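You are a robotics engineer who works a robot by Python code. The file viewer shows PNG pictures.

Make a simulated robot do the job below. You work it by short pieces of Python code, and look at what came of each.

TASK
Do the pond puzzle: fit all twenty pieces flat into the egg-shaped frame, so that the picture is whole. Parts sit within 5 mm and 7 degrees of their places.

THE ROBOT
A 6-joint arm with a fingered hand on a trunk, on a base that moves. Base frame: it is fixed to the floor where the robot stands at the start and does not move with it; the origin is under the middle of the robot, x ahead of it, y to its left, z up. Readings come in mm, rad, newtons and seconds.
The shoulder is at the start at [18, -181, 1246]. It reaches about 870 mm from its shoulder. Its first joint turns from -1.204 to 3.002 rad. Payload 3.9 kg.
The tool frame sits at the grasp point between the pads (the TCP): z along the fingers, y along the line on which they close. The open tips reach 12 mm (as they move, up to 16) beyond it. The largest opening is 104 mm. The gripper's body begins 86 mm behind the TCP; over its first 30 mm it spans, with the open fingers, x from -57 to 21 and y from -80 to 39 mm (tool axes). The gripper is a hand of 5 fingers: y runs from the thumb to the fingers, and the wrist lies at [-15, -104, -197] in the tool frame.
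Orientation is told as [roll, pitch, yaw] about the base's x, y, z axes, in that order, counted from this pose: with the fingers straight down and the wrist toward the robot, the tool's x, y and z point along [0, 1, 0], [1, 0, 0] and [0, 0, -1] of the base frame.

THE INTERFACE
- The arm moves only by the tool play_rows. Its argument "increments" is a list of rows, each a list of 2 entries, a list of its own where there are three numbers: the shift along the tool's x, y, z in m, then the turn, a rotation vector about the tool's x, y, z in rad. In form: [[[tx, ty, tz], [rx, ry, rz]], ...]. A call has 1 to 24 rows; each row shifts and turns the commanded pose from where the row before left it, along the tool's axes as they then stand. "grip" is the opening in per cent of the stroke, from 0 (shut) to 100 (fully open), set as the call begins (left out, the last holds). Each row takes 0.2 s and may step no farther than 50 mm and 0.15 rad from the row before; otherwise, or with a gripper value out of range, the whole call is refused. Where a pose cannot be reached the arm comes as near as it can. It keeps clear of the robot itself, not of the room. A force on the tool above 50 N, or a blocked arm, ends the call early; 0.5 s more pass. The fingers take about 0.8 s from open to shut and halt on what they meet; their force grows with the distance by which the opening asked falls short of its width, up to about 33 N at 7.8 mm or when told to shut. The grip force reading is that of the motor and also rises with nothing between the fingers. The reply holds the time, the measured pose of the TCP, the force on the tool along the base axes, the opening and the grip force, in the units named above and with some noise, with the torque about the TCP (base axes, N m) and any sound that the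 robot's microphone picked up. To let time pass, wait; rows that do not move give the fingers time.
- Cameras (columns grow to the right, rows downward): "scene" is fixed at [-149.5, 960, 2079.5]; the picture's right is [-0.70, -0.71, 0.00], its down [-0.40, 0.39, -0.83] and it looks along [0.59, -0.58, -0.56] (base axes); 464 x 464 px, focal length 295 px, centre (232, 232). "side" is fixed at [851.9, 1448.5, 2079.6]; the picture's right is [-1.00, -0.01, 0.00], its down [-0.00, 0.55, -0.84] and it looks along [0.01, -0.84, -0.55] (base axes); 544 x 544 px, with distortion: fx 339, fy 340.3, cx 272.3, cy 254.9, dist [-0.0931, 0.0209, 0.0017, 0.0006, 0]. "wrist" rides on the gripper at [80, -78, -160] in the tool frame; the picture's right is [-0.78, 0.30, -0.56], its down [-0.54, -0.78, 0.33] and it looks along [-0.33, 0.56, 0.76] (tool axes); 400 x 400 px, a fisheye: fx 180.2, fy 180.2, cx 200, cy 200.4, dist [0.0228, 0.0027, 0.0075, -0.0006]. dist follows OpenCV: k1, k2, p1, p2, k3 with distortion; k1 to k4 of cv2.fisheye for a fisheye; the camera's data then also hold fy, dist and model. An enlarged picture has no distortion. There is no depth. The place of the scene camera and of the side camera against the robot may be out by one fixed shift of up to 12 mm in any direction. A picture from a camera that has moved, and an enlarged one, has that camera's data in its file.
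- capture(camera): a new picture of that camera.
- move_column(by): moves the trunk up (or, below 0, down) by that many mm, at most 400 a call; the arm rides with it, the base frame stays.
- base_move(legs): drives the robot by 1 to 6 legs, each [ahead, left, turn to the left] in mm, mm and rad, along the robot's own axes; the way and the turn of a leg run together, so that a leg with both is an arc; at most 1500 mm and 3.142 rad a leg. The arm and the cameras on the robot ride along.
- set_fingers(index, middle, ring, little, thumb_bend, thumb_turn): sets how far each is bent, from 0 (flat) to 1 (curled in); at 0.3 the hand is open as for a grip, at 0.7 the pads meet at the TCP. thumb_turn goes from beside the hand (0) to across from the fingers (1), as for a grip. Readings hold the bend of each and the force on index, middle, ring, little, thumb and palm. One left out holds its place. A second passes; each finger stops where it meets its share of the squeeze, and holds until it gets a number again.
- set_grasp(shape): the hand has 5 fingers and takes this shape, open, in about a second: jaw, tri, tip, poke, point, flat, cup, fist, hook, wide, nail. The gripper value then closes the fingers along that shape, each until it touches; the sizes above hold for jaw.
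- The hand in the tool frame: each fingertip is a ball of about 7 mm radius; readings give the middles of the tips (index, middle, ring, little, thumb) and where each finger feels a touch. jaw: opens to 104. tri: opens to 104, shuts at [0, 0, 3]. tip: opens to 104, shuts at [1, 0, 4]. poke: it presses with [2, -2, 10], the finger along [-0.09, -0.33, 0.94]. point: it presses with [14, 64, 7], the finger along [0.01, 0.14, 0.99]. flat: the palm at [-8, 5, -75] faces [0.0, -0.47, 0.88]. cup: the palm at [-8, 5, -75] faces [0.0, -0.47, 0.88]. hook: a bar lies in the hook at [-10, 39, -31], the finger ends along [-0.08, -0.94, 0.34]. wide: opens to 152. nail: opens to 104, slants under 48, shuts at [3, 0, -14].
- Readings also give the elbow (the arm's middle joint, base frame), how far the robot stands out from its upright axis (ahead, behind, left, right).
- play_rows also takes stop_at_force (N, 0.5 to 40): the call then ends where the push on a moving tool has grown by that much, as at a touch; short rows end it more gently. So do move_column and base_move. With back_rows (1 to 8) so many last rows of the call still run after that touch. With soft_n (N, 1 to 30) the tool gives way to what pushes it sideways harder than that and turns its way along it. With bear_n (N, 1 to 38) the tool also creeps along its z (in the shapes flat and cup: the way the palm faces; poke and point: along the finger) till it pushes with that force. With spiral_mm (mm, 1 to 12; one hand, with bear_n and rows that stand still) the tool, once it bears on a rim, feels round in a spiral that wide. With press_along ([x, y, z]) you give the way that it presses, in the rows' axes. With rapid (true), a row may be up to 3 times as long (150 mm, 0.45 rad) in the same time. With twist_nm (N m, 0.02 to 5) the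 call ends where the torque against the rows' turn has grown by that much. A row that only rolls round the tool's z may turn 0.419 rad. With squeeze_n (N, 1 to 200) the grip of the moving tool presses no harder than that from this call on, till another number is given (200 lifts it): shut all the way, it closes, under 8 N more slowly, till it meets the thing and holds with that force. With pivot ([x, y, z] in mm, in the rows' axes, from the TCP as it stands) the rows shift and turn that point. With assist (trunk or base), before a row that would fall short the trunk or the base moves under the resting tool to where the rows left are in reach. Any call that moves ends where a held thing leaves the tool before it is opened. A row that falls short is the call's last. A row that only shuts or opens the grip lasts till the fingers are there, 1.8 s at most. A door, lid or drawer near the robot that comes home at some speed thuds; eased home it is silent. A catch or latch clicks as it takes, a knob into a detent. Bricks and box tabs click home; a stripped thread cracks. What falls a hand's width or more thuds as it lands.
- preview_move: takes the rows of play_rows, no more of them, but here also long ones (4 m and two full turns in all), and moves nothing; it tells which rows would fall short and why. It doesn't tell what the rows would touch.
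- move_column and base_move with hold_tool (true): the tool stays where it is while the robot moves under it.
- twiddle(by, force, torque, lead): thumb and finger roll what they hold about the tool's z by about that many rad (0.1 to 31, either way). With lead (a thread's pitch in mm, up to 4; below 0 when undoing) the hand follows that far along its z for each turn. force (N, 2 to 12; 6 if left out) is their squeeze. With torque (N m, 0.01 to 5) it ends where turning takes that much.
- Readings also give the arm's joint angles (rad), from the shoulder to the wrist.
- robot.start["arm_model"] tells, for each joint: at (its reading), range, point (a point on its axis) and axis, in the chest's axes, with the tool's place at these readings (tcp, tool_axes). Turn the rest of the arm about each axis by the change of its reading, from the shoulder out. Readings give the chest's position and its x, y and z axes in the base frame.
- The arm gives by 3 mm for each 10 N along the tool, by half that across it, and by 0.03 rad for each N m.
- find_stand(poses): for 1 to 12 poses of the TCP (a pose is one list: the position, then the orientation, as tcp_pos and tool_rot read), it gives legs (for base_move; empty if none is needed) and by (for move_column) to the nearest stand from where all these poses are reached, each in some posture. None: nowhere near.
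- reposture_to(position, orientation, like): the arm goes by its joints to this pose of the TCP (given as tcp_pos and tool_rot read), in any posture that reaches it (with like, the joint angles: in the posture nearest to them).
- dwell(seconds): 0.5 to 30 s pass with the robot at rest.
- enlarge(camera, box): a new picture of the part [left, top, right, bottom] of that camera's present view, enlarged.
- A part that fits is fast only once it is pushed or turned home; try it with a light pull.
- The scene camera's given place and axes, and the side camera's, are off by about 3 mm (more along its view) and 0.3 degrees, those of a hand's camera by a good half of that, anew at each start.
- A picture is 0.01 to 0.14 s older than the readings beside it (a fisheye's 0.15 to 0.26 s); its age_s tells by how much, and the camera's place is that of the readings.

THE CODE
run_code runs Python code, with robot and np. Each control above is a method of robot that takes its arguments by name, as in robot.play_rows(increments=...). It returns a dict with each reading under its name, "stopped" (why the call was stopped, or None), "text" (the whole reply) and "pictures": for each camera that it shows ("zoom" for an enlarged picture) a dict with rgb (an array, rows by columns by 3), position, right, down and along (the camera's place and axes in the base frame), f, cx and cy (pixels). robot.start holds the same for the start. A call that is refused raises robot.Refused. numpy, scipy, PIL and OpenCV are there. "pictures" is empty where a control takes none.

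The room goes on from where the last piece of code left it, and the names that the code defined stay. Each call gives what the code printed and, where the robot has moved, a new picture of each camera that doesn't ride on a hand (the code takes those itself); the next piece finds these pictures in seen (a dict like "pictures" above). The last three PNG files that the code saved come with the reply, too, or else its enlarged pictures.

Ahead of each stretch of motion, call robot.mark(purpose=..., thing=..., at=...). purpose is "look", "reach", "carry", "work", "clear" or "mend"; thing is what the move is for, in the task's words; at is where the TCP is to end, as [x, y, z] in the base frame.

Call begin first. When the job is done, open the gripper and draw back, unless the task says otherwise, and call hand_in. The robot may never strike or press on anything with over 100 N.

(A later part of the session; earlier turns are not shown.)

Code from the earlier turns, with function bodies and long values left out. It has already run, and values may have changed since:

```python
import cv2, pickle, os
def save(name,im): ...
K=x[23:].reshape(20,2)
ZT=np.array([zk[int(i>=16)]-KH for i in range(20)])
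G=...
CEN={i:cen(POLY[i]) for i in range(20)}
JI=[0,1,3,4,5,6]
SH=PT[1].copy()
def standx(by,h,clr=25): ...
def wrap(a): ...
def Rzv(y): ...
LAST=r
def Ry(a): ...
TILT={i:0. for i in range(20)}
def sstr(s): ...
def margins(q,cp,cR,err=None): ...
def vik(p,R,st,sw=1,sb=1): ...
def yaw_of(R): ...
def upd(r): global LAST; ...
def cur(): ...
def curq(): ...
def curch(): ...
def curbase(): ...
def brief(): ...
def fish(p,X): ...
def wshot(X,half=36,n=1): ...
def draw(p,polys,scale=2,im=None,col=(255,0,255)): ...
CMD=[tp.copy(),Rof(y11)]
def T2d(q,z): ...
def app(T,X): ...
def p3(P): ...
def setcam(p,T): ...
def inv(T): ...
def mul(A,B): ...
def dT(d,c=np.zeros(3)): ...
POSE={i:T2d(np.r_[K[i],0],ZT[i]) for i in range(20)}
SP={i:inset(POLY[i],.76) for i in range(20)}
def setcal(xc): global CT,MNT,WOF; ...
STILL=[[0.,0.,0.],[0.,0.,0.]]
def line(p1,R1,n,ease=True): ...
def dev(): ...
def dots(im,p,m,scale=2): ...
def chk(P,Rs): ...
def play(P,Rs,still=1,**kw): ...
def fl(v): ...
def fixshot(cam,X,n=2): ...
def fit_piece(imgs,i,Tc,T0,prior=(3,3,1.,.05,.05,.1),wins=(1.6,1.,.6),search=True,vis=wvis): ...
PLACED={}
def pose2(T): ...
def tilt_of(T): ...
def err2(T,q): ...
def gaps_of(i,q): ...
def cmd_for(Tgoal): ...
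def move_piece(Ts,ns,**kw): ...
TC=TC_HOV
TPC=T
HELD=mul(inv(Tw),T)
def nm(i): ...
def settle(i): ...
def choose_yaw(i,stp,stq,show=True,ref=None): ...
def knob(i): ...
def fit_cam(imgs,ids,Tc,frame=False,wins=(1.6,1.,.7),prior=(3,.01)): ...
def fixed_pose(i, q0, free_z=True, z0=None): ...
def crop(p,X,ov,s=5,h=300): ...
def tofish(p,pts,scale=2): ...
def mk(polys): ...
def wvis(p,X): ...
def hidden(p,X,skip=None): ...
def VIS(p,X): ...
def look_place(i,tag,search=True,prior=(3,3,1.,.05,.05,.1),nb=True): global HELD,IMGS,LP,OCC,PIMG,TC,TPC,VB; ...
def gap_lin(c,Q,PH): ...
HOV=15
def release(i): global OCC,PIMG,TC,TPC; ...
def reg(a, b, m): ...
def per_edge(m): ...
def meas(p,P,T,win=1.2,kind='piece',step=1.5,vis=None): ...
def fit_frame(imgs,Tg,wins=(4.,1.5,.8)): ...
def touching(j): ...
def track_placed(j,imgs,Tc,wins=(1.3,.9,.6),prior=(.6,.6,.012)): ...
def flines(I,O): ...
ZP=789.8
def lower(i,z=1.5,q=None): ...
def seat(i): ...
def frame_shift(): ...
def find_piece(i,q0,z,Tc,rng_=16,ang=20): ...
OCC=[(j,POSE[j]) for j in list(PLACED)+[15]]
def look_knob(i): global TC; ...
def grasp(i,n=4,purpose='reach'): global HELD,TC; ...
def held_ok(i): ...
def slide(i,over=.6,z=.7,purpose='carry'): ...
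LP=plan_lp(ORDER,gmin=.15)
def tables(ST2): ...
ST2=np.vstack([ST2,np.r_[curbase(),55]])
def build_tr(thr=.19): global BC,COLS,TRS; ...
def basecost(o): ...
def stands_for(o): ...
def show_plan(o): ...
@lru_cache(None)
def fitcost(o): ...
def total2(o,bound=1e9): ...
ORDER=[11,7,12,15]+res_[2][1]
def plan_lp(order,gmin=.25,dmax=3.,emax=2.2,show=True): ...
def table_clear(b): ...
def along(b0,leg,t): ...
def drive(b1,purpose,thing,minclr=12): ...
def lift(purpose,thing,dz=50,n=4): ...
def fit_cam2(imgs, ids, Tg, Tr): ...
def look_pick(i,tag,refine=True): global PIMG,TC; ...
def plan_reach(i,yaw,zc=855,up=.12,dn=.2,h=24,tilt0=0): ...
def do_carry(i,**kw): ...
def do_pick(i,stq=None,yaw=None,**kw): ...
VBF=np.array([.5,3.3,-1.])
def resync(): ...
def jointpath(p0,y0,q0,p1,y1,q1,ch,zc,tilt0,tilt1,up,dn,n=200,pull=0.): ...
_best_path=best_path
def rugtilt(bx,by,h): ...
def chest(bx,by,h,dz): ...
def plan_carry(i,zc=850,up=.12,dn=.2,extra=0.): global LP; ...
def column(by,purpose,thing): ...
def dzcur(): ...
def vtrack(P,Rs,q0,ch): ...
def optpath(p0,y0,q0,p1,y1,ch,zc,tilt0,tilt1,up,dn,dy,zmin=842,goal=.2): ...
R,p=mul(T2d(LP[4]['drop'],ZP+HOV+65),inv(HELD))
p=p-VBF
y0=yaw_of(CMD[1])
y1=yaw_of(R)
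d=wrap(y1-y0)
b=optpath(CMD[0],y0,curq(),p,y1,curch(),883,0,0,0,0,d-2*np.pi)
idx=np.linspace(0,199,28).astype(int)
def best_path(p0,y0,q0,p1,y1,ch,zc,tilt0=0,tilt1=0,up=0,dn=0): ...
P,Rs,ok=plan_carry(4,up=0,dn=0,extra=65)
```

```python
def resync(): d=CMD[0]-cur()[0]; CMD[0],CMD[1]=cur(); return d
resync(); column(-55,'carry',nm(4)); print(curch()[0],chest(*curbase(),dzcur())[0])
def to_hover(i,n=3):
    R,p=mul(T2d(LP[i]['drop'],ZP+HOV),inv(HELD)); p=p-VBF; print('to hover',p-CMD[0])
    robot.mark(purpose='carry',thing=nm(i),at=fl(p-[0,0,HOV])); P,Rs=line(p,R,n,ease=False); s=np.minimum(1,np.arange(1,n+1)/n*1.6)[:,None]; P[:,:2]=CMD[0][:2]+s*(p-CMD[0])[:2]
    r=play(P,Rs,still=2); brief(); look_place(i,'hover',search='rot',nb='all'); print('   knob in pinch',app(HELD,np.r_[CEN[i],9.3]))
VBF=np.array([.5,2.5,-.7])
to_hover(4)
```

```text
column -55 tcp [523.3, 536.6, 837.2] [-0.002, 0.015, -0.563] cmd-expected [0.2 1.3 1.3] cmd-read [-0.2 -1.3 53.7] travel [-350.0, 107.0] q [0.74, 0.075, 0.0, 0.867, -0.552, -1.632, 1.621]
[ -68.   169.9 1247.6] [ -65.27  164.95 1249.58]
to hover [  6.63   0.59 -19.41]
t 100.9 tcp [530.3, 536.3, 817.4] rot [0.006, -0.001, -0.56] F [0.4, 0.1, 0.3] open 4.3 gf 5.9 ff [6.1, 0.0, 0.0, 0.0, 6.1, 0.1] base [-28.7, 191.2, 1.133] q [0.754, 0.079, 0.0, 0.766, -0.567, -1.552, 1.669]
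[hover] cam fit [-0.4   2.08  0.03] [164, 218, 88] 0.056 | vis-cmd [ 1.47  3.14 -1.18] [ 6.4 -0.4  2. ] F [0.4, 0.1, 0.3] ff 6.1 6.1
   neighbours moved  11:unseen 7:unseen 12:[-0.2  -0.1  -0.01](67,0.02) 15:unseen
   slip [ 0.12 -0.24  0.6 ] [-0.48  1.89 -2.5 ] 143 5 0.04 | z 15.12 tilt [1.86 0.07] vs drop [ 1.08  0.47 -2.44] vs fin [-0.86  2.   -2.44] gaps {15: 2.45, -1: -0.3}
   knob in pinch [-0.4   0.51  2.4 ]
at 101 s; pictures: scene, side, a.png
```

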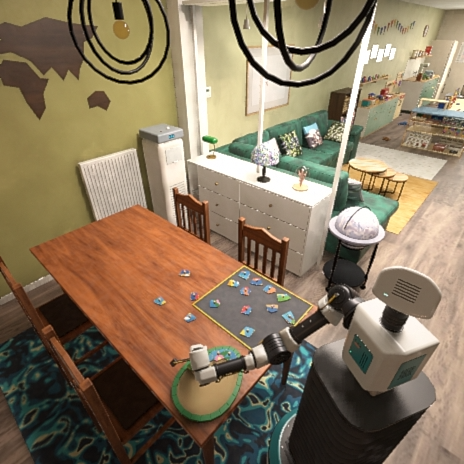

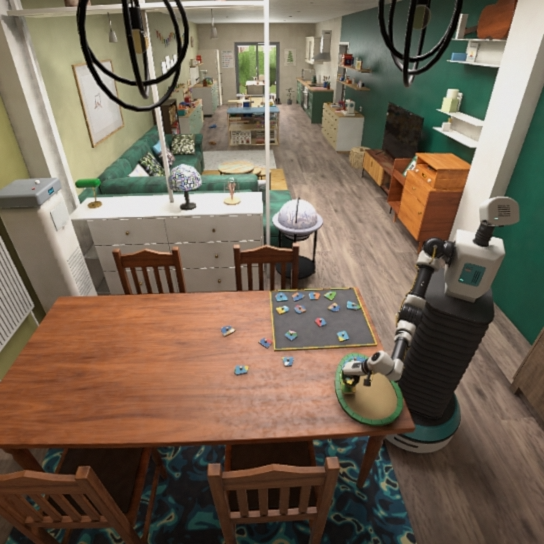

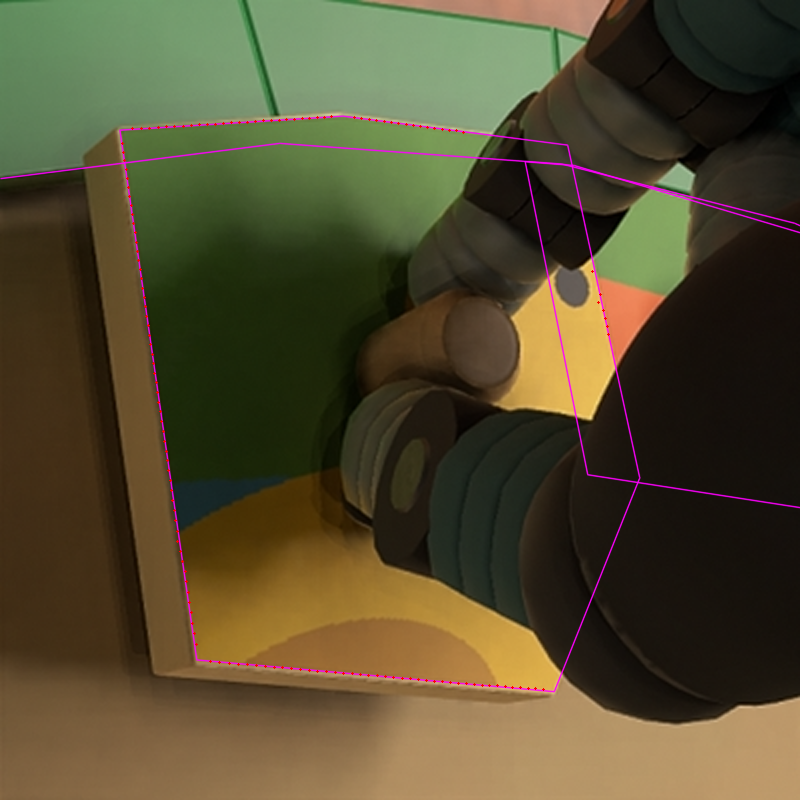

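```python
def lower(i,z=2.,q=None):
    q=LP[i]['drop'] if q is None else q; z0=TPC[1][2]-ZP
    robot.mark(purpose='carry',thing=nm(i),at=fl(cmd_for(T2d(q,ZP+z))[1]))
    r=move_piece([T2d(q,ZP+max(min(z0-1.5,12.5),z)),T2d(q,ZP+z)],[2,3],stop_at_force=2.5); look_place(i,'down'); return r
def seat(i,rel=True):
    lower(i)
    if not(held_ok(i) and TPC[1][2]-ZP<5 and np.abs(tilt_of(TPC)).max()<1.6): return False
    slide(i,z=.4)
    if held_ok(i) and TPC[1][2]-ZP<2 and np.abs(err2(TPC,LP[i]['fin'])[:2]).max()<1. and abs(err2(TPC,LP[i]['fin'])[2])<1.5:
        if rel: release(i)
        return True
    return False
print(seat(4))
```

```text
STOPPED: stopped in row 6: the force on the tool changed by as much as was asked; the commanded pose now lies on the row's line, as far along as the tool got
[down] cam fit [-0.13  1.9   2.11] [136, 189, 81] 0.064 | vis-cmd [1.4  3.81 1.13] [ 4.4 -7.9 -2.7] F [0.1, 0.5, -0.8] ff 6.7 6.9
   neighbours moved  15:unseen
   slip [-0.57  0.83  0.15] [-0.83  0.38 -1.52] 142 5 0.045 | z 0.88 tilt [0.03 0.77] vs drop [ 0.88  0.71 -1.85] vs fin [-1.06  2.24 -1.85] gaps {15: 2.99, -1: 0.14}
[slid] cam fit [-0.62  0.63  0.4 ] [141, 195, 75] 0.054 | vis-cmd [0.22 2.55 1.24] [ 3.5 -8.  -6.8] F [0.6, 0.6, 1.2] ff 7.1 7.5
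   neighbours moved  15:unseen
   slip [ 0.17  0.01 -0.1 ] [-0.6   0.07 -1.26] 140 6 0.034 | z 0.4 tilt [0.07 0.66] vs drop [ 1.2  -3.32 -1.49] vs fin [-0.74 -1.79 -1.49] gaps {15: -0.97, -1: 0.47}
False
at 104 s; pictures: scene, side, a.png
```

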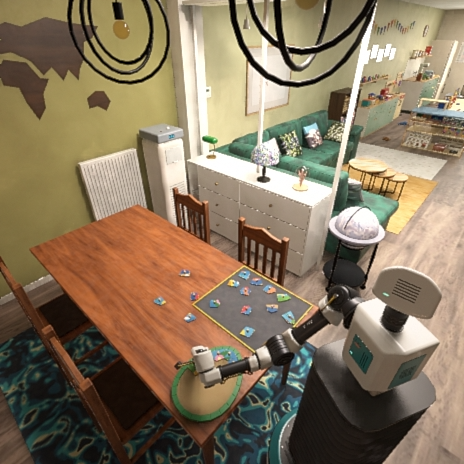

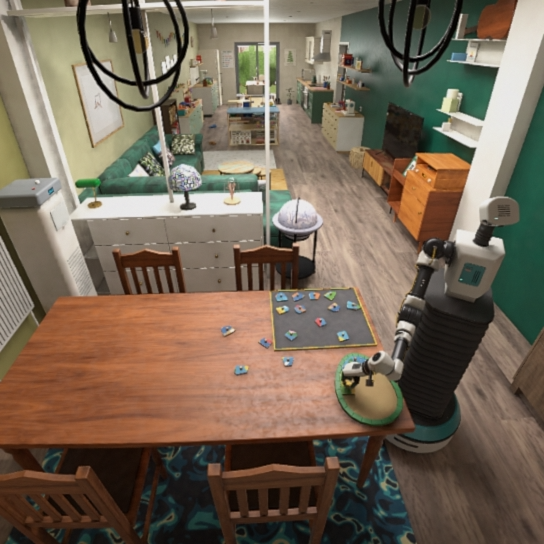

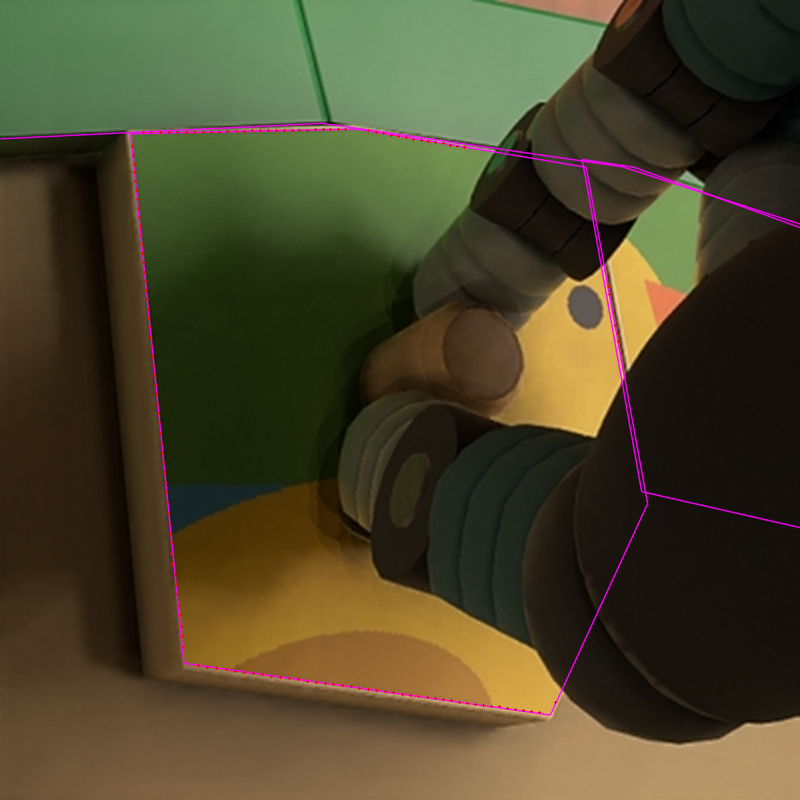

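```python
q=LP[4]['fin']+[.4,-.5,np.radians(.5)]
robot.mark(purpose='work',thing=nm(4),at=fl(cmd_for(T2d(q,ZP+.3))[1]))
move_piece([T2d(q,ZP+.3)],[2],stop_at_force=3); look_place(4,'eased'); print(held_ok(4),app(HELD,np.r_[CEN[4],9.3]),LAST['fingertips'][0],LAST['fingertips'][4])
if TPC[1][2]-ZP<2 and np.abs(err2(TPC,LP[4]['fin'])[:2]).max()<1.5: release(4)
```

```text
[eased] cam fit [-2.16  1.37  1.55] [139, 189, 90] 0.057 | vis-cmd [0.36 3.02 1.9 ] [ 6.1 -8.5 -7.2] F [-1.4, 0.3, 1.3] ff 5.8 8.2
   neighbours moved  15:unseen
   slip [-0.46 -0.45 -0.26] [ 0.13  0.05 -0.31] 139 6 0.025 | z 0.69 tilt [ 0.02 -0.28] vs drop [ 2.02 -1.98  0.17] vs fin [ 0.08 -0.44  0.17] gaps {15: -0.07, -1: 0.17}
True [-0.28 -0.51  2.57] [0.1, 9.5, 4.7] [-0.1, -13.3, 3.2]
[open] cam fit [-2.06  1.36  1.27] [140, 182, 90] 0.061 | vis-cmd [0.96 2.51 1.32] [  4.7 -10.3  -7.6] F [-0.4, -0.6, 0.1] ff 0.0 0.2
   neighbours moved  15:unseen
   slip [-0.82  0.72  0.92] [-0.92  0.11 -0.34] 121 5 0.02 | z 1.02 tilt [0.03 0.72] vs drop [ 1.83 -1.78 -0.19] vs fin [-0.11 -0.25 -0.19] gaps {15: 0.22, -1: 0.3}
placed 4 vs nominal [ 0.42 -0.73 -0.09] {15: -0.07, -1: 0.05}
at 107 s; pictures: scene, side, a.png
```

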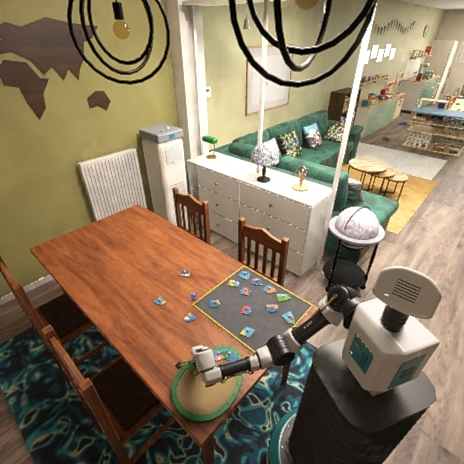

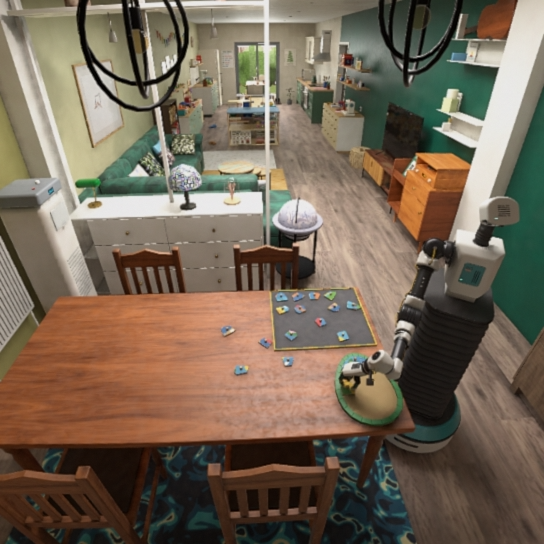

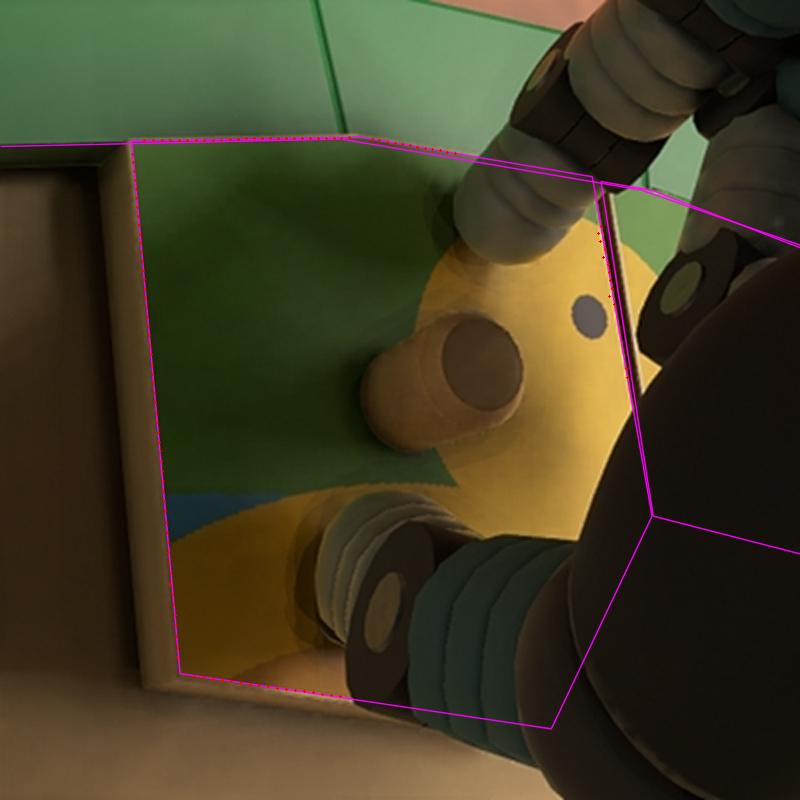

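```python
def track_placed_wide(j,p,Tc):
    # a first search of a few mm, then the fine fit
    vis=lambda p,X:wvis(p,X)&~hidden(p,X,j); T0=POSE[j]; best=None
    for a in np.radians([-2,-1,0,1,2]):
        for dx in (-1.2,0,1.2):
            for dy in (-1.2,0,1.2):
                if (a!=0)+(dx!=0)+(dy!=0)>2: continue
                T=mul(dT(np.r_[dx,dy,0,0,0,a],T0[1]),T0); POSE[j]=T; o=track_placed(j,[p],Tc,wins=(.9,.6),prior=(2,2,.04)); POSE[j]=T0
                if o is None: continue
                m=meas(setcam(p,Tc),SP[j],o[0],.6,step=1.,vis=vis); d=pose2(o[0])-pose2(T0); d[2]=wrap(d[2])
                sc=np.sum(np.exp(-(m['d']/.2)**2))-1.5*np.linalg.norm(d*[1,1,30])
                if best is None or sc>best[0]: best=(sc,(o[0],d,o[2],o[3]))
    return None if best is None else best[1]
def remeasure(ids,wide=True):
    global LP
    for j in ids:
        X=app(POSE[j],p3(SP[j])); w=setcam({},TC)
        if np.hypot(*(fish(w,X).mean(0)-200))>155 or (wvis(w,X)).mean()<.15: print(j,'unseen'); continue
        p=wshot(POSE[j][1],40,2); o=track_placed_wide(j,p,TC) if wide else track_placed(j,[p],TC)
        if o is None or o[3]>.12: print(j,'no fit'); continue
        POSE[j]=o[0]; q=pose2(o[0]); q[2]=G[j][2]+wrap(q[2]-G[j][2]); PLACED[j]=q; print(j,'moved',o[1]*[1,1,57.3],o[2],round(o[3],3),'vs nominal',err2(o[0],G[j]),gaps_of(j,q))
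    LP=plan_lp(ORDER)
if do_pick(13):
    frame_shift()
    if do_carry(13): remeasure(list(PLACED))
```

```text
yaws [(-30, 0.46), (-25, 0.53), (-20, 0.56), (-15, 0.57), (-10, 0.56), (-5, 0.55), (0, 0.53), (5, 0.5), (10, 0.48), (15, 0.45), (20, 0.42), (25, 0.39)]
reach 13 yaw -25 margin [0.4  0.64 0.47 1.42] turn 1 0 0 rows 15 q [ 0.43  0.79  0.    0.79  0.14 -1.13  1.22] every row is in reach
[hover 13] ids [13, 17] cam fit [-0.35  1.5   0.27] bias [0.05 0.05] vis-cmd [-0.2   2.78  0.26] knob in tool [-0.36  0.12 38.33] shape change 0.42 scale 1.0025
   before closing: knob at pinch height [-1.1  -1.86  3.45] tips [-0.5 21.4  3.4] [ -0.2 -22.8   3. ]
   before closing: knob at pinch height [ 0.76 -1.41  3.22] tips [-0.5 21.4  3.4] [ -0.2 -22.8   3. ]
t 115.6 tcp [767.0, 214.7, 800.5] rot [0.0, -0.006, -0.437] F [-0.8, 0.1, 1.1] open 9.8 gf 6.2 ff [5.5, 0.0, 0.0, 0.0, 5.4, 0.1] base [-28.7, 191.2, 1.133] q [0.431, 0.763, 0.0, 0.738, 0.096, -1.07, 1.244]
tips [0.8, 9.0, 4.0] [0.8, -14.2, 2.8] touch [[1.1, 4.5, 3.9], None, None, None, [0.6, -8.6, 2.1]]
   in hand: moved [ 0.05 -0.29 -0.18] [-0.59 -0.86  1.6 ] 115 0.02 knob at pinch height [ 0.54 -1.41  3.41]
frame shift [('side', array([-0.21,  0.06, -0.12]), 468), ('scene', array([0.16, 0.14, 0.09]), 468)]
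clearances {13: 1.51, 19: 1.18, 17: 1.6, 8: 2.0, 16: 1.97, 10: 1.6, 1: 1.67, 18: 1.88, 6: 1.2, 5: 1.26, 3: 1.48, 14: 2.0, 2: 1.37, 9: 1.7, 0: 1.19} slack 0.0
carry 13 margin [0.57 0.52 0.7  1.06] turn 90 0 0 rows 17 q [-0.02  0.51  0.    1.88  0.44 -1.16  0.17] every row is in reach
t 120.5 tcp [456.1, 442.0, 818.8] rot [0.002, 0.014, 1.13] F [0.1, 0.8, 0.6] open 8.6 gf 6.0 ff [5.7, 0.0, 0.0, 0.0, 5.7, 0.0] base [-28.7, 191.2, 1.133] q [-0.012, 0.501, 0.0, 1.887, 0.435, -1.187, 0.169]
[hover] cam fit [-0.96  0.34  1.12] [403, 599, 268] 0.056 | vis-cmd [-1.1   3.01  0.95] [ 0.6  3.5 -8.6] F [0.1, 0.8, 0.6] ff 5.7 5.7
   neighbours moved  11:[ 0.08 -0.14 -0.02](173,0.04) 7:none 12:[ 0.03  0.14 -0.13](169,0.07) 15:unseen 4:[0.24 0.18 0.61](100,0.10)
   slip [-0.    0.42 -0.01] [0.73 0.05 0.24] 113 6 0.014 | z 16.65 tilt [ 0.25 -0.77] vs drop [-1.67  0.79 -0.12] vs fin [-2.27  2.99 -0.2 ] gaps {7: 3.3, 11: 4.27, 12: 0.93}
   knob in pinch [ 0.66 -1.13  3.41]
11 moved [0.02 0.   0.03] 171 0.036 vs nominal [-0.47 -0.05 -0.51] {7: 0.61, 12: 1.01, -1: 0.27}
7 moved [ 0.6  -0.71 -0.79] 56 0.091 vs nominal [ 0.07 -1.29 -1.24] {11: 0.18, 15: 1.44, -1: -0.57}
12 moved [-0.01  0.01 -0.  ] 172 0.048 vs nominal [-0.18  1.13 -0.44] {11: 1.02, -1: 1.19}
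15 unseen
4 moved [ 0.01 -0.02  0.09] 92 0.095 vs nominal [ 0.66 -0.57  0.61] {15: -0.08, -1: -0.41}
clearances {13: 1.57, 19: 1.15, 17: 1.75, 8: 2.0, 16: 2.0, 10: 1.64, 1: 1.67, 18: 1.86, 6: 1.2, 5: 1.34, 3: 1.52, 14: 2.0, 2: 1.35, 9: 1.64, 0: 1.2} slack 0.0
at 120 s; pictures: scene, side, c.png, b.png, a.png
```

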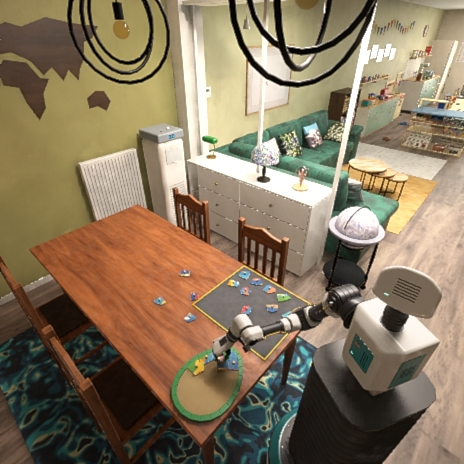

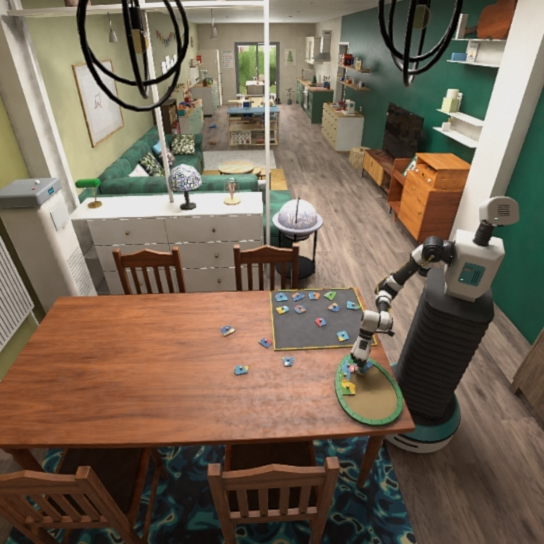

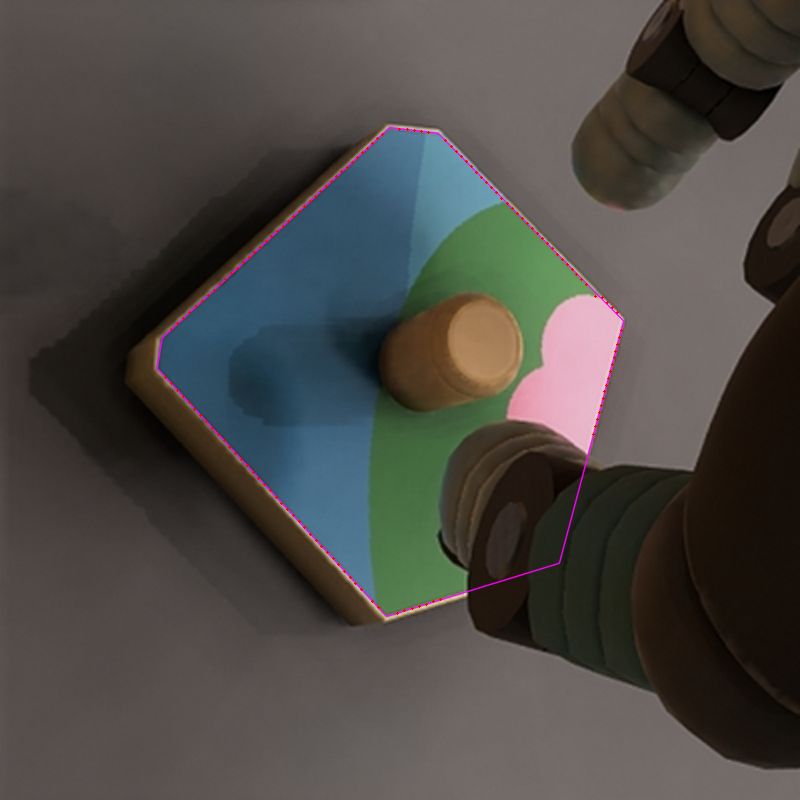

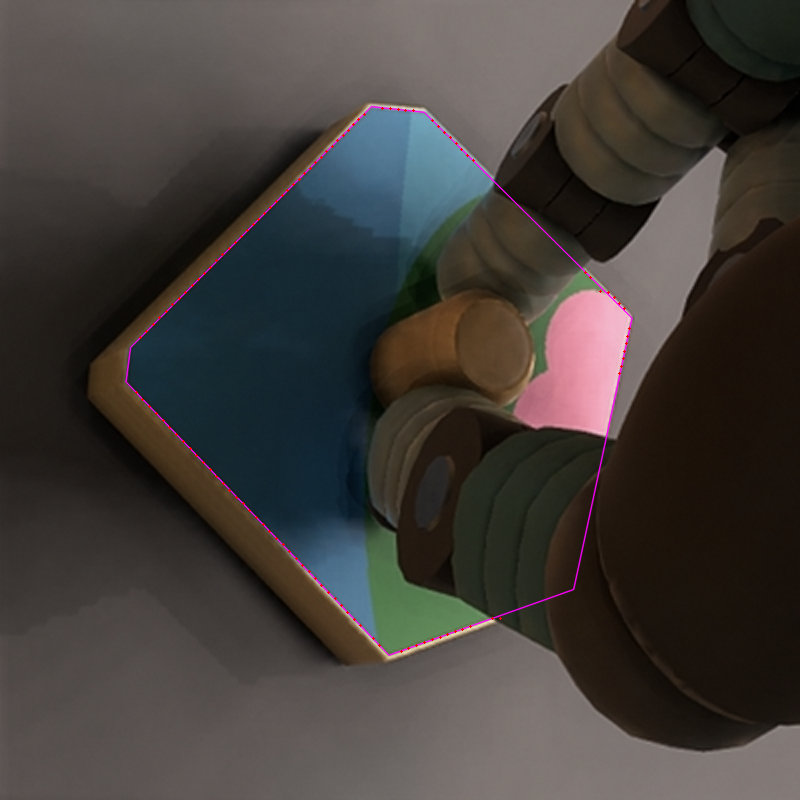

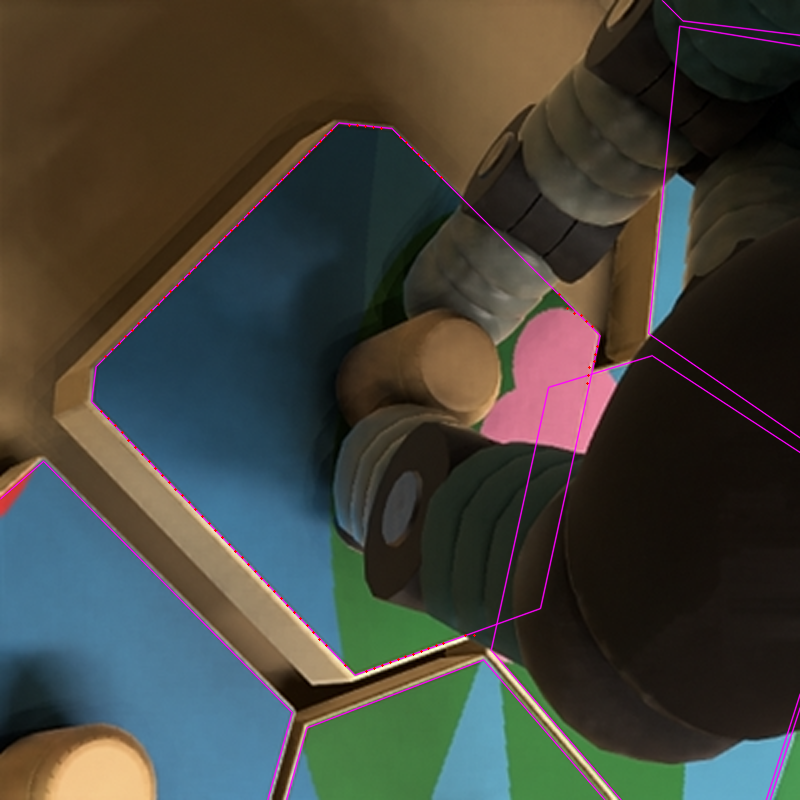

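```python
import inspect
ok=seat(13); print(ok); brief()
```

```text
[down] cam fit [-1.59  1.24  1.81] [361, 546, 274] 0.052 | vis-cmd [-0.94  2.84  2.95] [  3.5   5.7 -13.5] F [0.6, -0.1, -0.7] ff 5.7 5.5
   neighbours moved  11:[ 0.03 -0.04  0.  ](156,0.04) 7:[ 0.27  0.02 -0.49](38,0.10) 12:[ 0.02 -0.06 -0.01](170,0.08)
   slip [ 0.07 -0.03 -0.06] [-0.17 -0.14 -0.04] 110 6 0.013 | z 3.95 tilt [-0.01  0.  ] vs drop [ 0.18 -0.08 -0.31] vs fin [-0.24  2.12 -0.34] gaps {7: 1.5, 11: 2.29, 12: 1.57}
STOPPED: stopped in row 3: the force on the tool changed by as much as was asked; the commanded pose now lies on the row's line, as far along as the tool got
[slid] cam fit [-1.58  0.2   0.95] [383, 589, 297] 0.056 | vis-cmd [-0.44  2.26  0.2 ] [ 1.5  3.7 -3. ] F [-1.0, 0.9, -0.2] ff 5.1 5.3
   neighbours moved  11:[-0.01  0.01 -0.  ](146,0.03) 7:none 12:[-0.01  0.03  0.  ](170,0.07)
   slip [-1.81  1.49  0.67] [1.52 4.29 0.16] 118 6 0.014 | z 2.7 tilt [ 4.19 -1.38] vs drop [ 0.19 -1.68  0.15] vs fin [-0.21  0.52  0.15] gaps {7: 0.8, 11: 0.85, 12: 0.44}
False
t 123.1 tcp [461.0, 437.9, 804.4] rot [-0.007, 0.023, 1.133] F [-1.0, 0.9, -0.2] open 8.7 gf 6.2 ff [5.1, 0.1, 0.0, 0.0, 5.3, 0.0] base [-28.7, 191.3, 1.133] q [-0.016, 0.492, 0.0, 1.847, 0.431, -1.161, 0.143]
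at 123 s; pictures: scene, side, a.png
```

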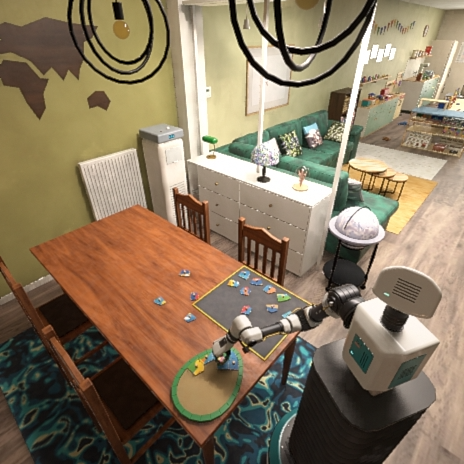

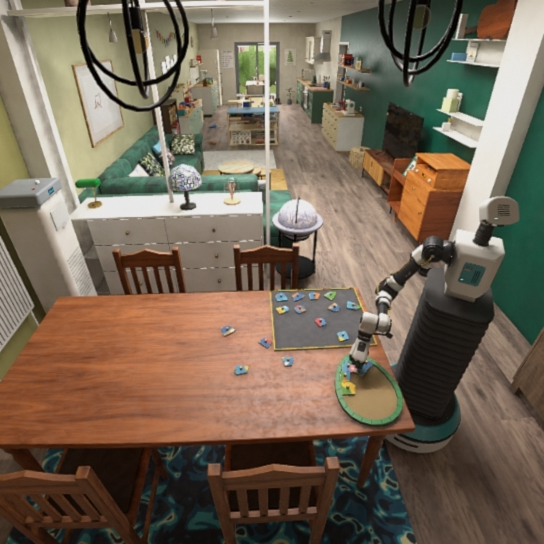

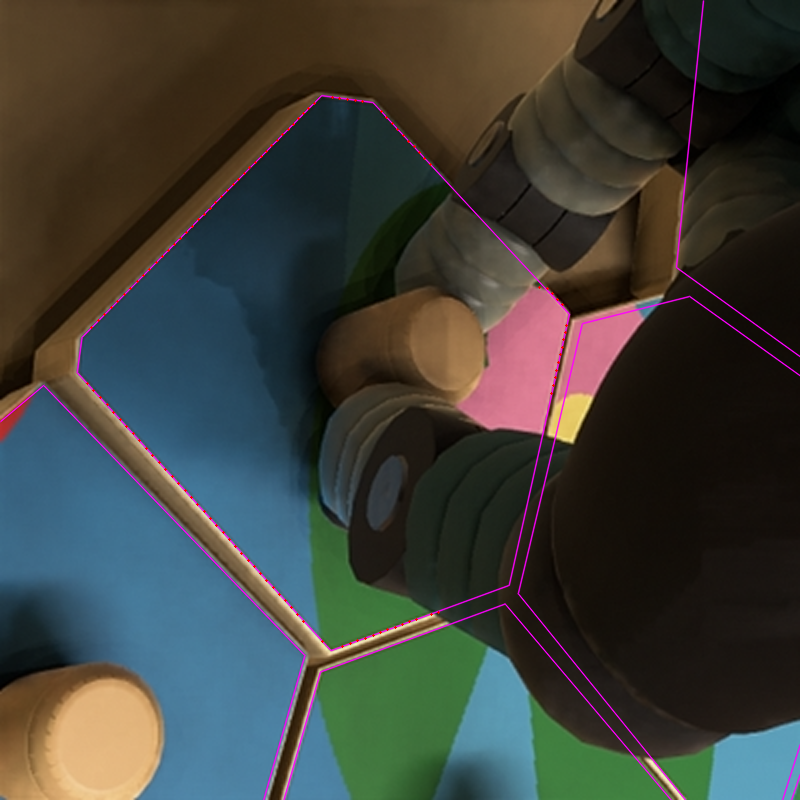

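```python
release(13); brief()
```

```text
[open] cam fit [-1.48  0.03  0.87] [357, 586, 293] 0.053 | vis-cmd [-0.36  1.99  0.25] [ 0.8  3.5 -3.6] F [-0.4, 0.4, 0.4] ff 0.1 0.1
   neighbours moved  11:[ 0.01 -0.02  0.  ](116,0.02) 7:none 12:[-0.05 -0.03  0.06](130,0.03)
   slip [-2.83  0.03  5.61] [-0.48  4.18 -0.61] 67 4 0.017 | z 8.32 tilt [ 8.32 -0.93] vs drop [-2.53 -1.88 -0.62] vs fin [-2.95  0.32 -0.65] gaps {7: 3.5, 11: 1.18, 12: -1.67}
placed 13 vs nominal [ 0.21 -0.03 -0.46] {7: 0.82, 11: 1.05, 12: 0.44}
t 124.4 tcp [461.0, 437.8, 804.5] rot [-0.007, 0.023, 1.133] F [-0.4, 0.4, 0.4] open 27.0 gf 0.0 ff [0.1, 0.1, 0.0, 0.0, 0.1, 0.0] base [-28.7, 191.2, 1.133] q [-0.014, 0.49, 0.0, 1.847, 0.429, -1.161, 0.143]
at 124 s; pictures: scene, side, a.png
```

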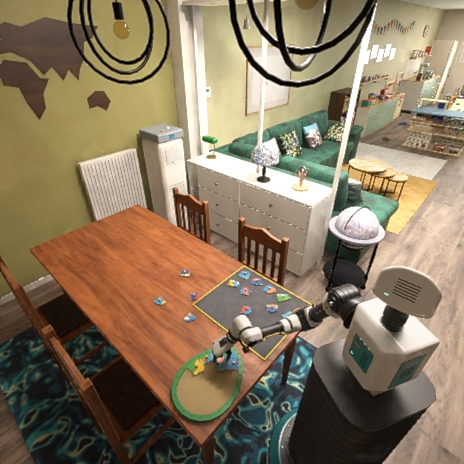

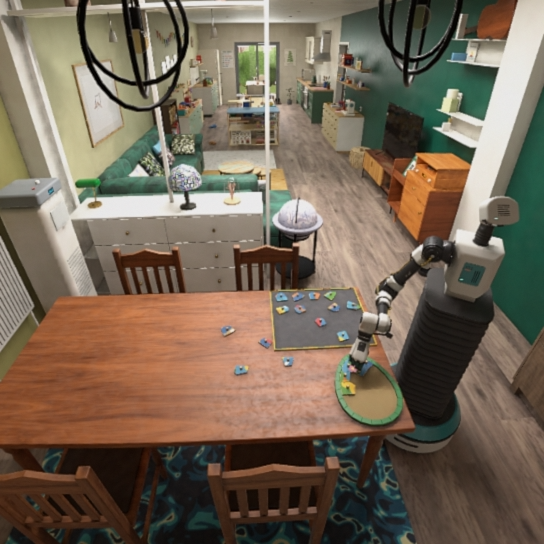

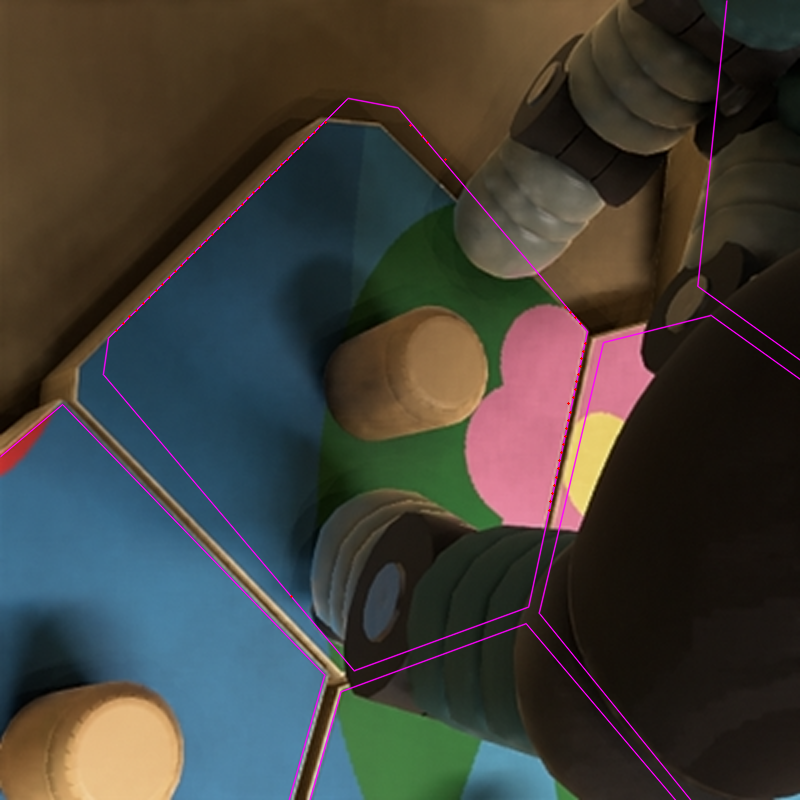

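```python
T,d,m,r=fit_piece([PIMG],13,TC,POSE[13],prior=(3,3,3,.03,.03,.1),search=False)
print(d[:3],np.degrees(d[3:]),len(r),len(set(m['k'])),np.median(np.abs(r)), T[1][2]-ZP)
def release(i):
    global TC,TPC,PIMG,OCC,HELD
    robot.mark(purpose='clear',thing=nm(i),at=fl(CMD[0]))
    q=pose2(TPC); Tw=mul(TC,inv(CT)); HELD=mul(inv(Tw),T2d(q,ZP))
    upd(robot.play_rows(increments=[STILL],grip=27)); look_place(i,'open',search=True,prior=(3,3,1.5,.02,.02,.1)); settle(i)
p=setcam(PIMG,TC); save('a.png',dots(draw(p,[app(POSE[j],p3(SP[j])) for j in PLACED],2),p,m))
```

```text
[-0.16 -0.05  0.36] [ 0.3  -0.12  0.11] 114 5 0.01771738521165611 0.3628981589564546
at 124 s; pictures: a.png
```

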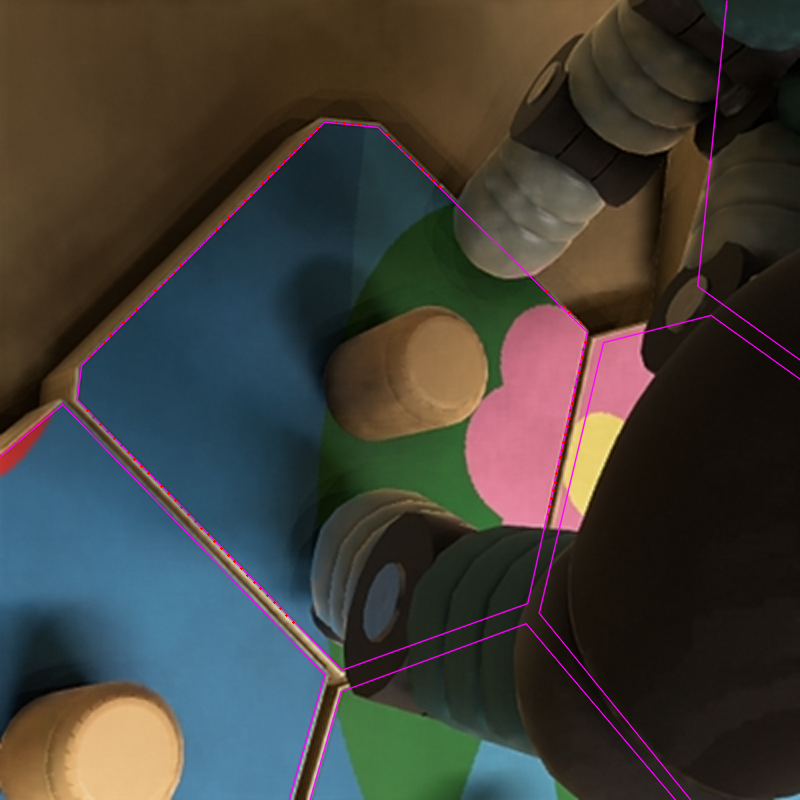

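```python
import time
print({j:np.round(PLACED[j],1) for j in PLACED}); print(ORDER, len(ST2), ST2[-1], curbase(), dzcur())
print(np.unique(np.round(np.degrees(ST2[:,2]))), np.unique(ST2[:,3]), np.unique(ST2[:,1]))
print({i:np.round(G[i],1) for i in range(20)})
```

```text
{11: array([471.4, 385.2,   3.4]), 7: array([510. , 421.4,   5.7]), 12: array([422.5, 402.9,   6.3]), 15: array([534.6, 476.2,   0.2]), 4: array([532.4, 537.8,   3. ]), 13: array([458.1, 441. ,   7.9])}
[11, 7, 12, 15, 4, 13, 19, 17, 8, 16, 10, 1, 18, 6, 5, 3, 14, 2, 9, 0] 502 [-152.9   205.2     0.91   55.  ] [-28.7  191.2    1.13] 1.0
[20. 35. 50. 52. 65. 74. 80. 86. 93.] [-280. -270. -230. -150.  -60.   55.] [  0.   50.   80.  100.  120.  150.  200.  205.2 250.  280.  300.  320.  350.  400.  450.  500.  550.  600. ]
{0: array([414.1, 654.3,   4.5]), 1: array([362.5, 616.6,   6.7]), 2: array([414.9, 590.8,   6.3]), 3: array([525.7, 601.3,   4. ]), 4: array([531.8, 538.4,   3. ]), 5: array([468. , 549.5,   5.6]), 6: array([402.9, 534.4,  11.8]), 7: array([509.7, 422.7,   5.7]), 8: array([359.4, 496.7,   4.3]), 9: array([478.3, 652.6,   3.4]), 10: array([416.9, 477.6,   3.5]), 11: array([471.9, 385.3,   3.4]), 12: array([422.7, 401.8,   6.3]), 13: array([457.9, 441. ,   7.9]), 14: array([471.2, 599.2,   4.4]), 15: array([535.5, 476.2,   0.2]), 16: array([349.8, 557.1,   7.2]), 17: array([386.2, 443.7,   2.9]), 18: array([452.8, 506.5,   7.3]), 19: array([491. , 485.6,  10.5])}
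at 124 s; pictures: none, as the robot has not moved
```

```python
t0=time.time()
S=[s for s in ST2[:-1] if abs(rugtilt(*s[:3])[1])>18]
extra=[]
for s in S:
    if s[3]==55: extra.append([s[0],s[1],s[2],0.])
b=curbase()
S=S+extra+[[b[0],b[1],b[2],z] for z in (-280,-230,-150,-60,55)]+[[b[0],b[1],b[2],1.]]
ST2=np.array(S); print(len(ST2))
MP,MQ=tables(ST2); print(time.time()-t0)
build_tr(); print(time.time()-t0)
REST=[i for i in ORDER if i not in PLACED]
show_plan(REST)
```

```text
882
165.38565731048584
Traceback (most recent call last):
  File "code101", line 10, in <module>
    build_tr(); print(time.time()-t0)
    ~~~~~~~~^^
  File "code78", line 10, in build_tr
    TR[i]=np.stack([(BC[k,A][:,None]+PC[i][A]).min(0) for k in range(len(ST2))])
                    ~~~~~~~~~~~~~~~~~~~~~~~~~~~~~~^^^
ValueError: zero-size array to reduction operation minimum which has no identity
at 124 s; pictures: none, as the robot has not moved
```

```python
REST=[i for i in ORDER if i not in PLACED]
for i in REST:
    m=np.minimum(MP[i][:,None,:],MQ[i][None,:,:]-.03).max(2); a,b_=np.unravel_index(m.argmax(),m.shape)
    print(i,round(float(m.max()),2),sstr(ST2[a]),sstr(ST2[b_]),round(rugtilt(*ST2[a][:3])[1]),'best pick only',MP[i].max().round(2))
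print(TILT)
```

```text
19 0.04 ( 122  250  93 -230) (-103  600  20   55) 140 best pick only 0.04
17 0.71 (  95  200  65  -60) (  74   50  93   55) 146 best pick only 0.71
8 0.62 (  20  550  20   55) (   8  150  93   55) 37 best pick only 0.9
16 0.01 ( 123   80  86 -280) (-217  500  20   55) 144 best pick only 0.01
10 0.76 (  20  550  20   55) (  74   50  93   55) 37 best pick only 0.91
1 0.86 ( 105  150  20   55) (-166   50  93    0) 97 best pick only 0.9
18 0.87 (  98  150  65    0) (-148  250  65   55) 146 best pick only 0.92
6 0.81 (  98  100  35   55) (-166   50  93   55) 120 best pick only 0.91
5 0.8 (  98  100  35    0) (-235  600  50   55) 120 best pick only 0.91
3 0.68 (  27  450  20   55) ( 125  200  93   55) 37 best pick only 0.89
14 0.78 ( -13    0  65   55) (-235  600  50   55) 26 best pick only 0.89
2 0.84 ( 108  100  20   55) (-189  150  80    0) 97 best pick only 0.9
9 0.79 (-213  450  20   55) ( 125  200  93   55) -203 best pick only 0.91
0 0.49 ( 101  100  65   55) (  -7  400  93   55) 146 best pick only 0.88
{0: 0.0, 1: 0.0, 2: 0.0, 3: 0.0, 4: 0.0, 5: 0.0, 6: 0.0, 7: 0.0, 8: 0.0, 9: 0.0, 10: 0.0, 11: 0.0, 12: 0.0, 13: 0.0, 14: 0.0, 15: 0.0, 16: np.float64(0.8377580409572782), 17: 0.0, 18: 0.0, 19: 0.0}
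at 124 s; pictures: none, as the robot has not moved
```

```python
print(robot.start['arm_model'])
def scan(i,tilt,bys,hs,dzs,clr=20,top=6):
    out=[]; yw=np.radians(np.arange(-110,50,5.)); zp=ZT[i]+13
    for by in bys:
        for h in np.radians(hs):
            bx=standx(by,h,clr)
            if table_clear((bx,by,h))[1]<10: continue
            for dz in dzs:
                q,m=vik(np.broadcast_to(np.r_[K[i],zp+10],(len(yw),3)),Rzv(yw)@Ry(tilt),(bx,by,h,dz)); k=m.min(1).argmax()
                out.append((m.min(1)[k],bx,by,np.degrees(h),dz,np.degrees(yw[k]),m[k],q[k]))
    out.sort(key=lambda o:-o[0])
    for o in out[:top]: print(np.round(o[:6],2),np.round(o[6],2),np.round(o[7],2))
    return out
for i,tl in [(19,0),(19,25),(16,48)]:
    print(i,tl); scan(i,np.radians(tl),[80,150,220,290,330] if i==19 else [0,40,80,120,160,220],[65,75,85,95,105],[-180,-230,-280,-330],top=4)
```

```text
{'at': [-0.81873, 2.24973, 0.0, 2.43107, 0.08063, -0.81542, 2.19423], 'range': [[-1.15192, 2.96706], [-0.40143, 2.56563], [0.0, 0.0], [0.03491, 2.51327], [-2.86234, 2.86234], [-2.00713, 2.00713], [-3.00197, 3.00197]], 'point': [[39.1, -107.7, 1.4], [39.0, -177.4, 1.6], [84.5, -254.5, 44.5], [211.1, -434.6, 122.7], [245.1, -392.8, 36.7], [304.4, -235.6, -97.6], [338.9, -235.7, -140.4]], 'axis': [[-0.0001, -1.0, 0.0031], [-0.6836, 0.0024, 0.7298], [0.0, 0.0, 0.0], [0.568, 0.6296, 0.53], [0.0986, 0.5873, -0.8033], [0.632, 0.5866, 0.5064], [0.6271, -0.0033, -0.7789]], 'slides': [False, False, False, False, False, False, False], 'tcp': [415.1, -221.4, -291.5], 'tool_axes': [[-0.0005, 1.0, -0.0046], [0.9995, 0.0007, 0.0321], [0.0321, -0.0046, -0.9995]]}
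19 0
[   0.06  113.84  290.     85.   -230.     -5.  ] [0.52 0.06 2.3  1.06 9.  ] [ 0.65  1.3   0.    0.56  0.61 -1.14  0.68]
[   0.05  113.84  290.     85.   -280.    -10.  ] [0.4  0.05 2.42 0.83 9.  ] [ 1.1   1.25  0.    0.43  0.23 -1.24  0.61]
[   0.05  111.42  330.     85.   -180.     -5.  ] [0.59 0.05 2.3  1.56 9.  ] [ 0.11  1.38  0.    0.63  1.   -0.95  0.81]
[   0.05  121.82  290.     95.   -180.     20.  ] [0.21 0.05 2.49 1.96 9.  ] [-0.94  1.59 -0.    0.33  2.65 -0.67 -0.11]
19 25
[   0.43   92.19  330.     65.   -280.    -40.  ] [0.54 0.43 2.12 0.43 9.  ] [ 1.22  0.87  0.    0.58 -0.04 -1.19  1.29]
[   0.37  106.9   220.     75.   -280.    -30.  ] [0.58 0.37 2.14 0.4  9.  ] [ 1.14  0.97  0.    0.62  0.09 -1.18  1.25]
[   0.37   94.61  290.     65.   -280.    -30.  ] [0.48 0.37 2.16 0.54 9.  ] [ 1.3   0.84  0.    0.51  0.   -1.11  1.12]
[   0.36  102.66  290.     75.   -230.    -45.  ] [0.63 0.36 2.01 0.62 9.  ] [ 0.87  1.03  0.    0.67  0.11 -1.21  1.57]
16 48
[   0.1   112.95  120.     75.   -330.    -55.  ] [0.41 0.1  2.32 0.12 9.  ] [ 1.07  1.18  0.    0.44  0.06 -0.85  1.75]
[   0.09  115.37   80.     75.   -330.    -50.  ] [0.35 0.09 2.34 0.2  9.  ] [ 1.21  1.12  0.    0.38 -0.   -0.8   1.65]
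[   0.07  110.53  160.     75.   -330.    -60.  ] [0.38 0.07 2.35 0.15 9.  ] [ 1.03  1.21  0.    0.42  0.05 -0.86  1.81]
[   0.07  128.97   40.     85.   -280.    -60.  ] [0.4  0.07 2.22 0.4  9.  ] [ 0.72  1.22  0.    0.43  0.1  -0.88  2.11]
at 124 s; pictures: none, as the robot has not moved
```

```python
def outm(i,tilt,st,yw):
    zp=ZT[i]+13; cp,cR=chest(*st); sh=cp+cR@SH; u=np.r_[K[i],zp]-sh; u[2]=0; u/=np.linalg.norm(u)
    ds=np.arange(-6,45,3.)
    P=np.r_[K[i],zp]+ds[:,None,None]*u+np.zeros((1,len(yw),1))
    q,m=vik(P,np.broadcast_to(Rzv(yw)@Ry(tilt),(len(ds),len(yw),3,3)),st)
    ok=(m[...,1]>.0)&(m[...,4]>0)&(m[...,0]>.1)&(m[...,3]>-.1)&(m[...,2]>0)
    n=np.cumprod(ok,0).sum(0); k=(n+m[2,:,1].clip(0,.9)).argmax()
    return ds[0]+3*(n[k]-1),np.degrees(yw[k]),m[2,k],q[2,k]
def scan2(i,tilt,stands,yw=np.radians(np.arange(-90,-5,10.)),top=5):
    out=[(outm(i,tilt,st,yw),st) for st in stands]; out.sort(key=lambda o:-o[0][0]-o[0][2][1])
    for o,st in out[:top]: print(o[0],round(o[1]),sstr(np.array(st)),np.round(o[2],2),np.round(o[3],2))
t0=time.time()
SS=[(standx(by,h,18),by,h,dz) for by in (60,110,160) for h in np.radians([60,70,80,90]) for dz in (-280,-330)]
for tl in (48,56): print(tl); scan2(16,np.radians(tl),SS)
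print(time.time()-t0)
p=fixshot('scene'); save('a.png',cv2.resize(p['rgb'],None,fx=2,fy=2,interpolation=cv2.INTER_CUBIC))
```

```text
48
3.0 -60 ( 124   60  80 -330) [0.39 0.12 2.29 0.06 9.  ] [ 1.04  1.16  0.    0.42 -0.08 -0.93  1.96]
3.0 -50 ( 124   60  80 -280) [0.5  0.1  2.18 0.31 9.  ] [ 0.64  1.21  0.    0.54  0.28 -0.77  1.93]
3.0 -60 ( 121  110  80 -280) [0.49 0.09 2.2  0.33 9.  ] [ 0.55  1.25  0.    0.53  0.25 -0.85  2.11]
0.0 -50 ( 108  160  70 -330) [0.23 0.02 2.41 0.35 9.  ] [ 1.32  1.11  0.    0.26  0.02 -0.7   1.49]
-3.0 -40 ( 111  110  70 -330) [ 0.33  0.06  2.36  0.26 -1.03] [ 1.28  1.08  0.    0.36  0.24 -0.73  1.27]
56
9.0 -60 ( 124   60  80 -280) [0.56 0.16 2.08 0.12 9.  ] [ 0.54  1.18  0.    0.59  0.06 -0.81  2.35]
6.0 -70 ( 121  110  80 -280) [0.46 0.13 2.1  0.17 9.  ] [ 0.6   1.18  0.    0.49 -0.03 -0.88  2.44]
6.0 -40 ( 108  160  70 -330) [ 0.6   0.08  2.28 -0.01  9.  ] [ 0.64  1.29  0.    0.63  0.71 -0.59  1.55]
3.0 -50 ( 111  110  70 -280) [0.39 0.11 2.07 0.22 9.  ] [ 0.94  1.04  0.    0.42  0.04 -0.57  1.89]
3.0 -60 ( 108  160  70 -280) [0.35 0.11 2.09 0.22 9.  ] [ 0.91  1.06  0.    0.39 -0.1  -0.64  2.11]
1.222271203994751
Traceback (most recent call last):
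  File "code104", line 16, in <module>
    p=fixshot('scene'); save('a.png',cv2.resize(p['rgb'],None,fx=2,fy=2,interpolation=cv2.INTER_CUBIC))
TypeError: fixshot() missing 1 required positional argument: 'X'
at 124 s; pictures: none, as the robot has not moved
```

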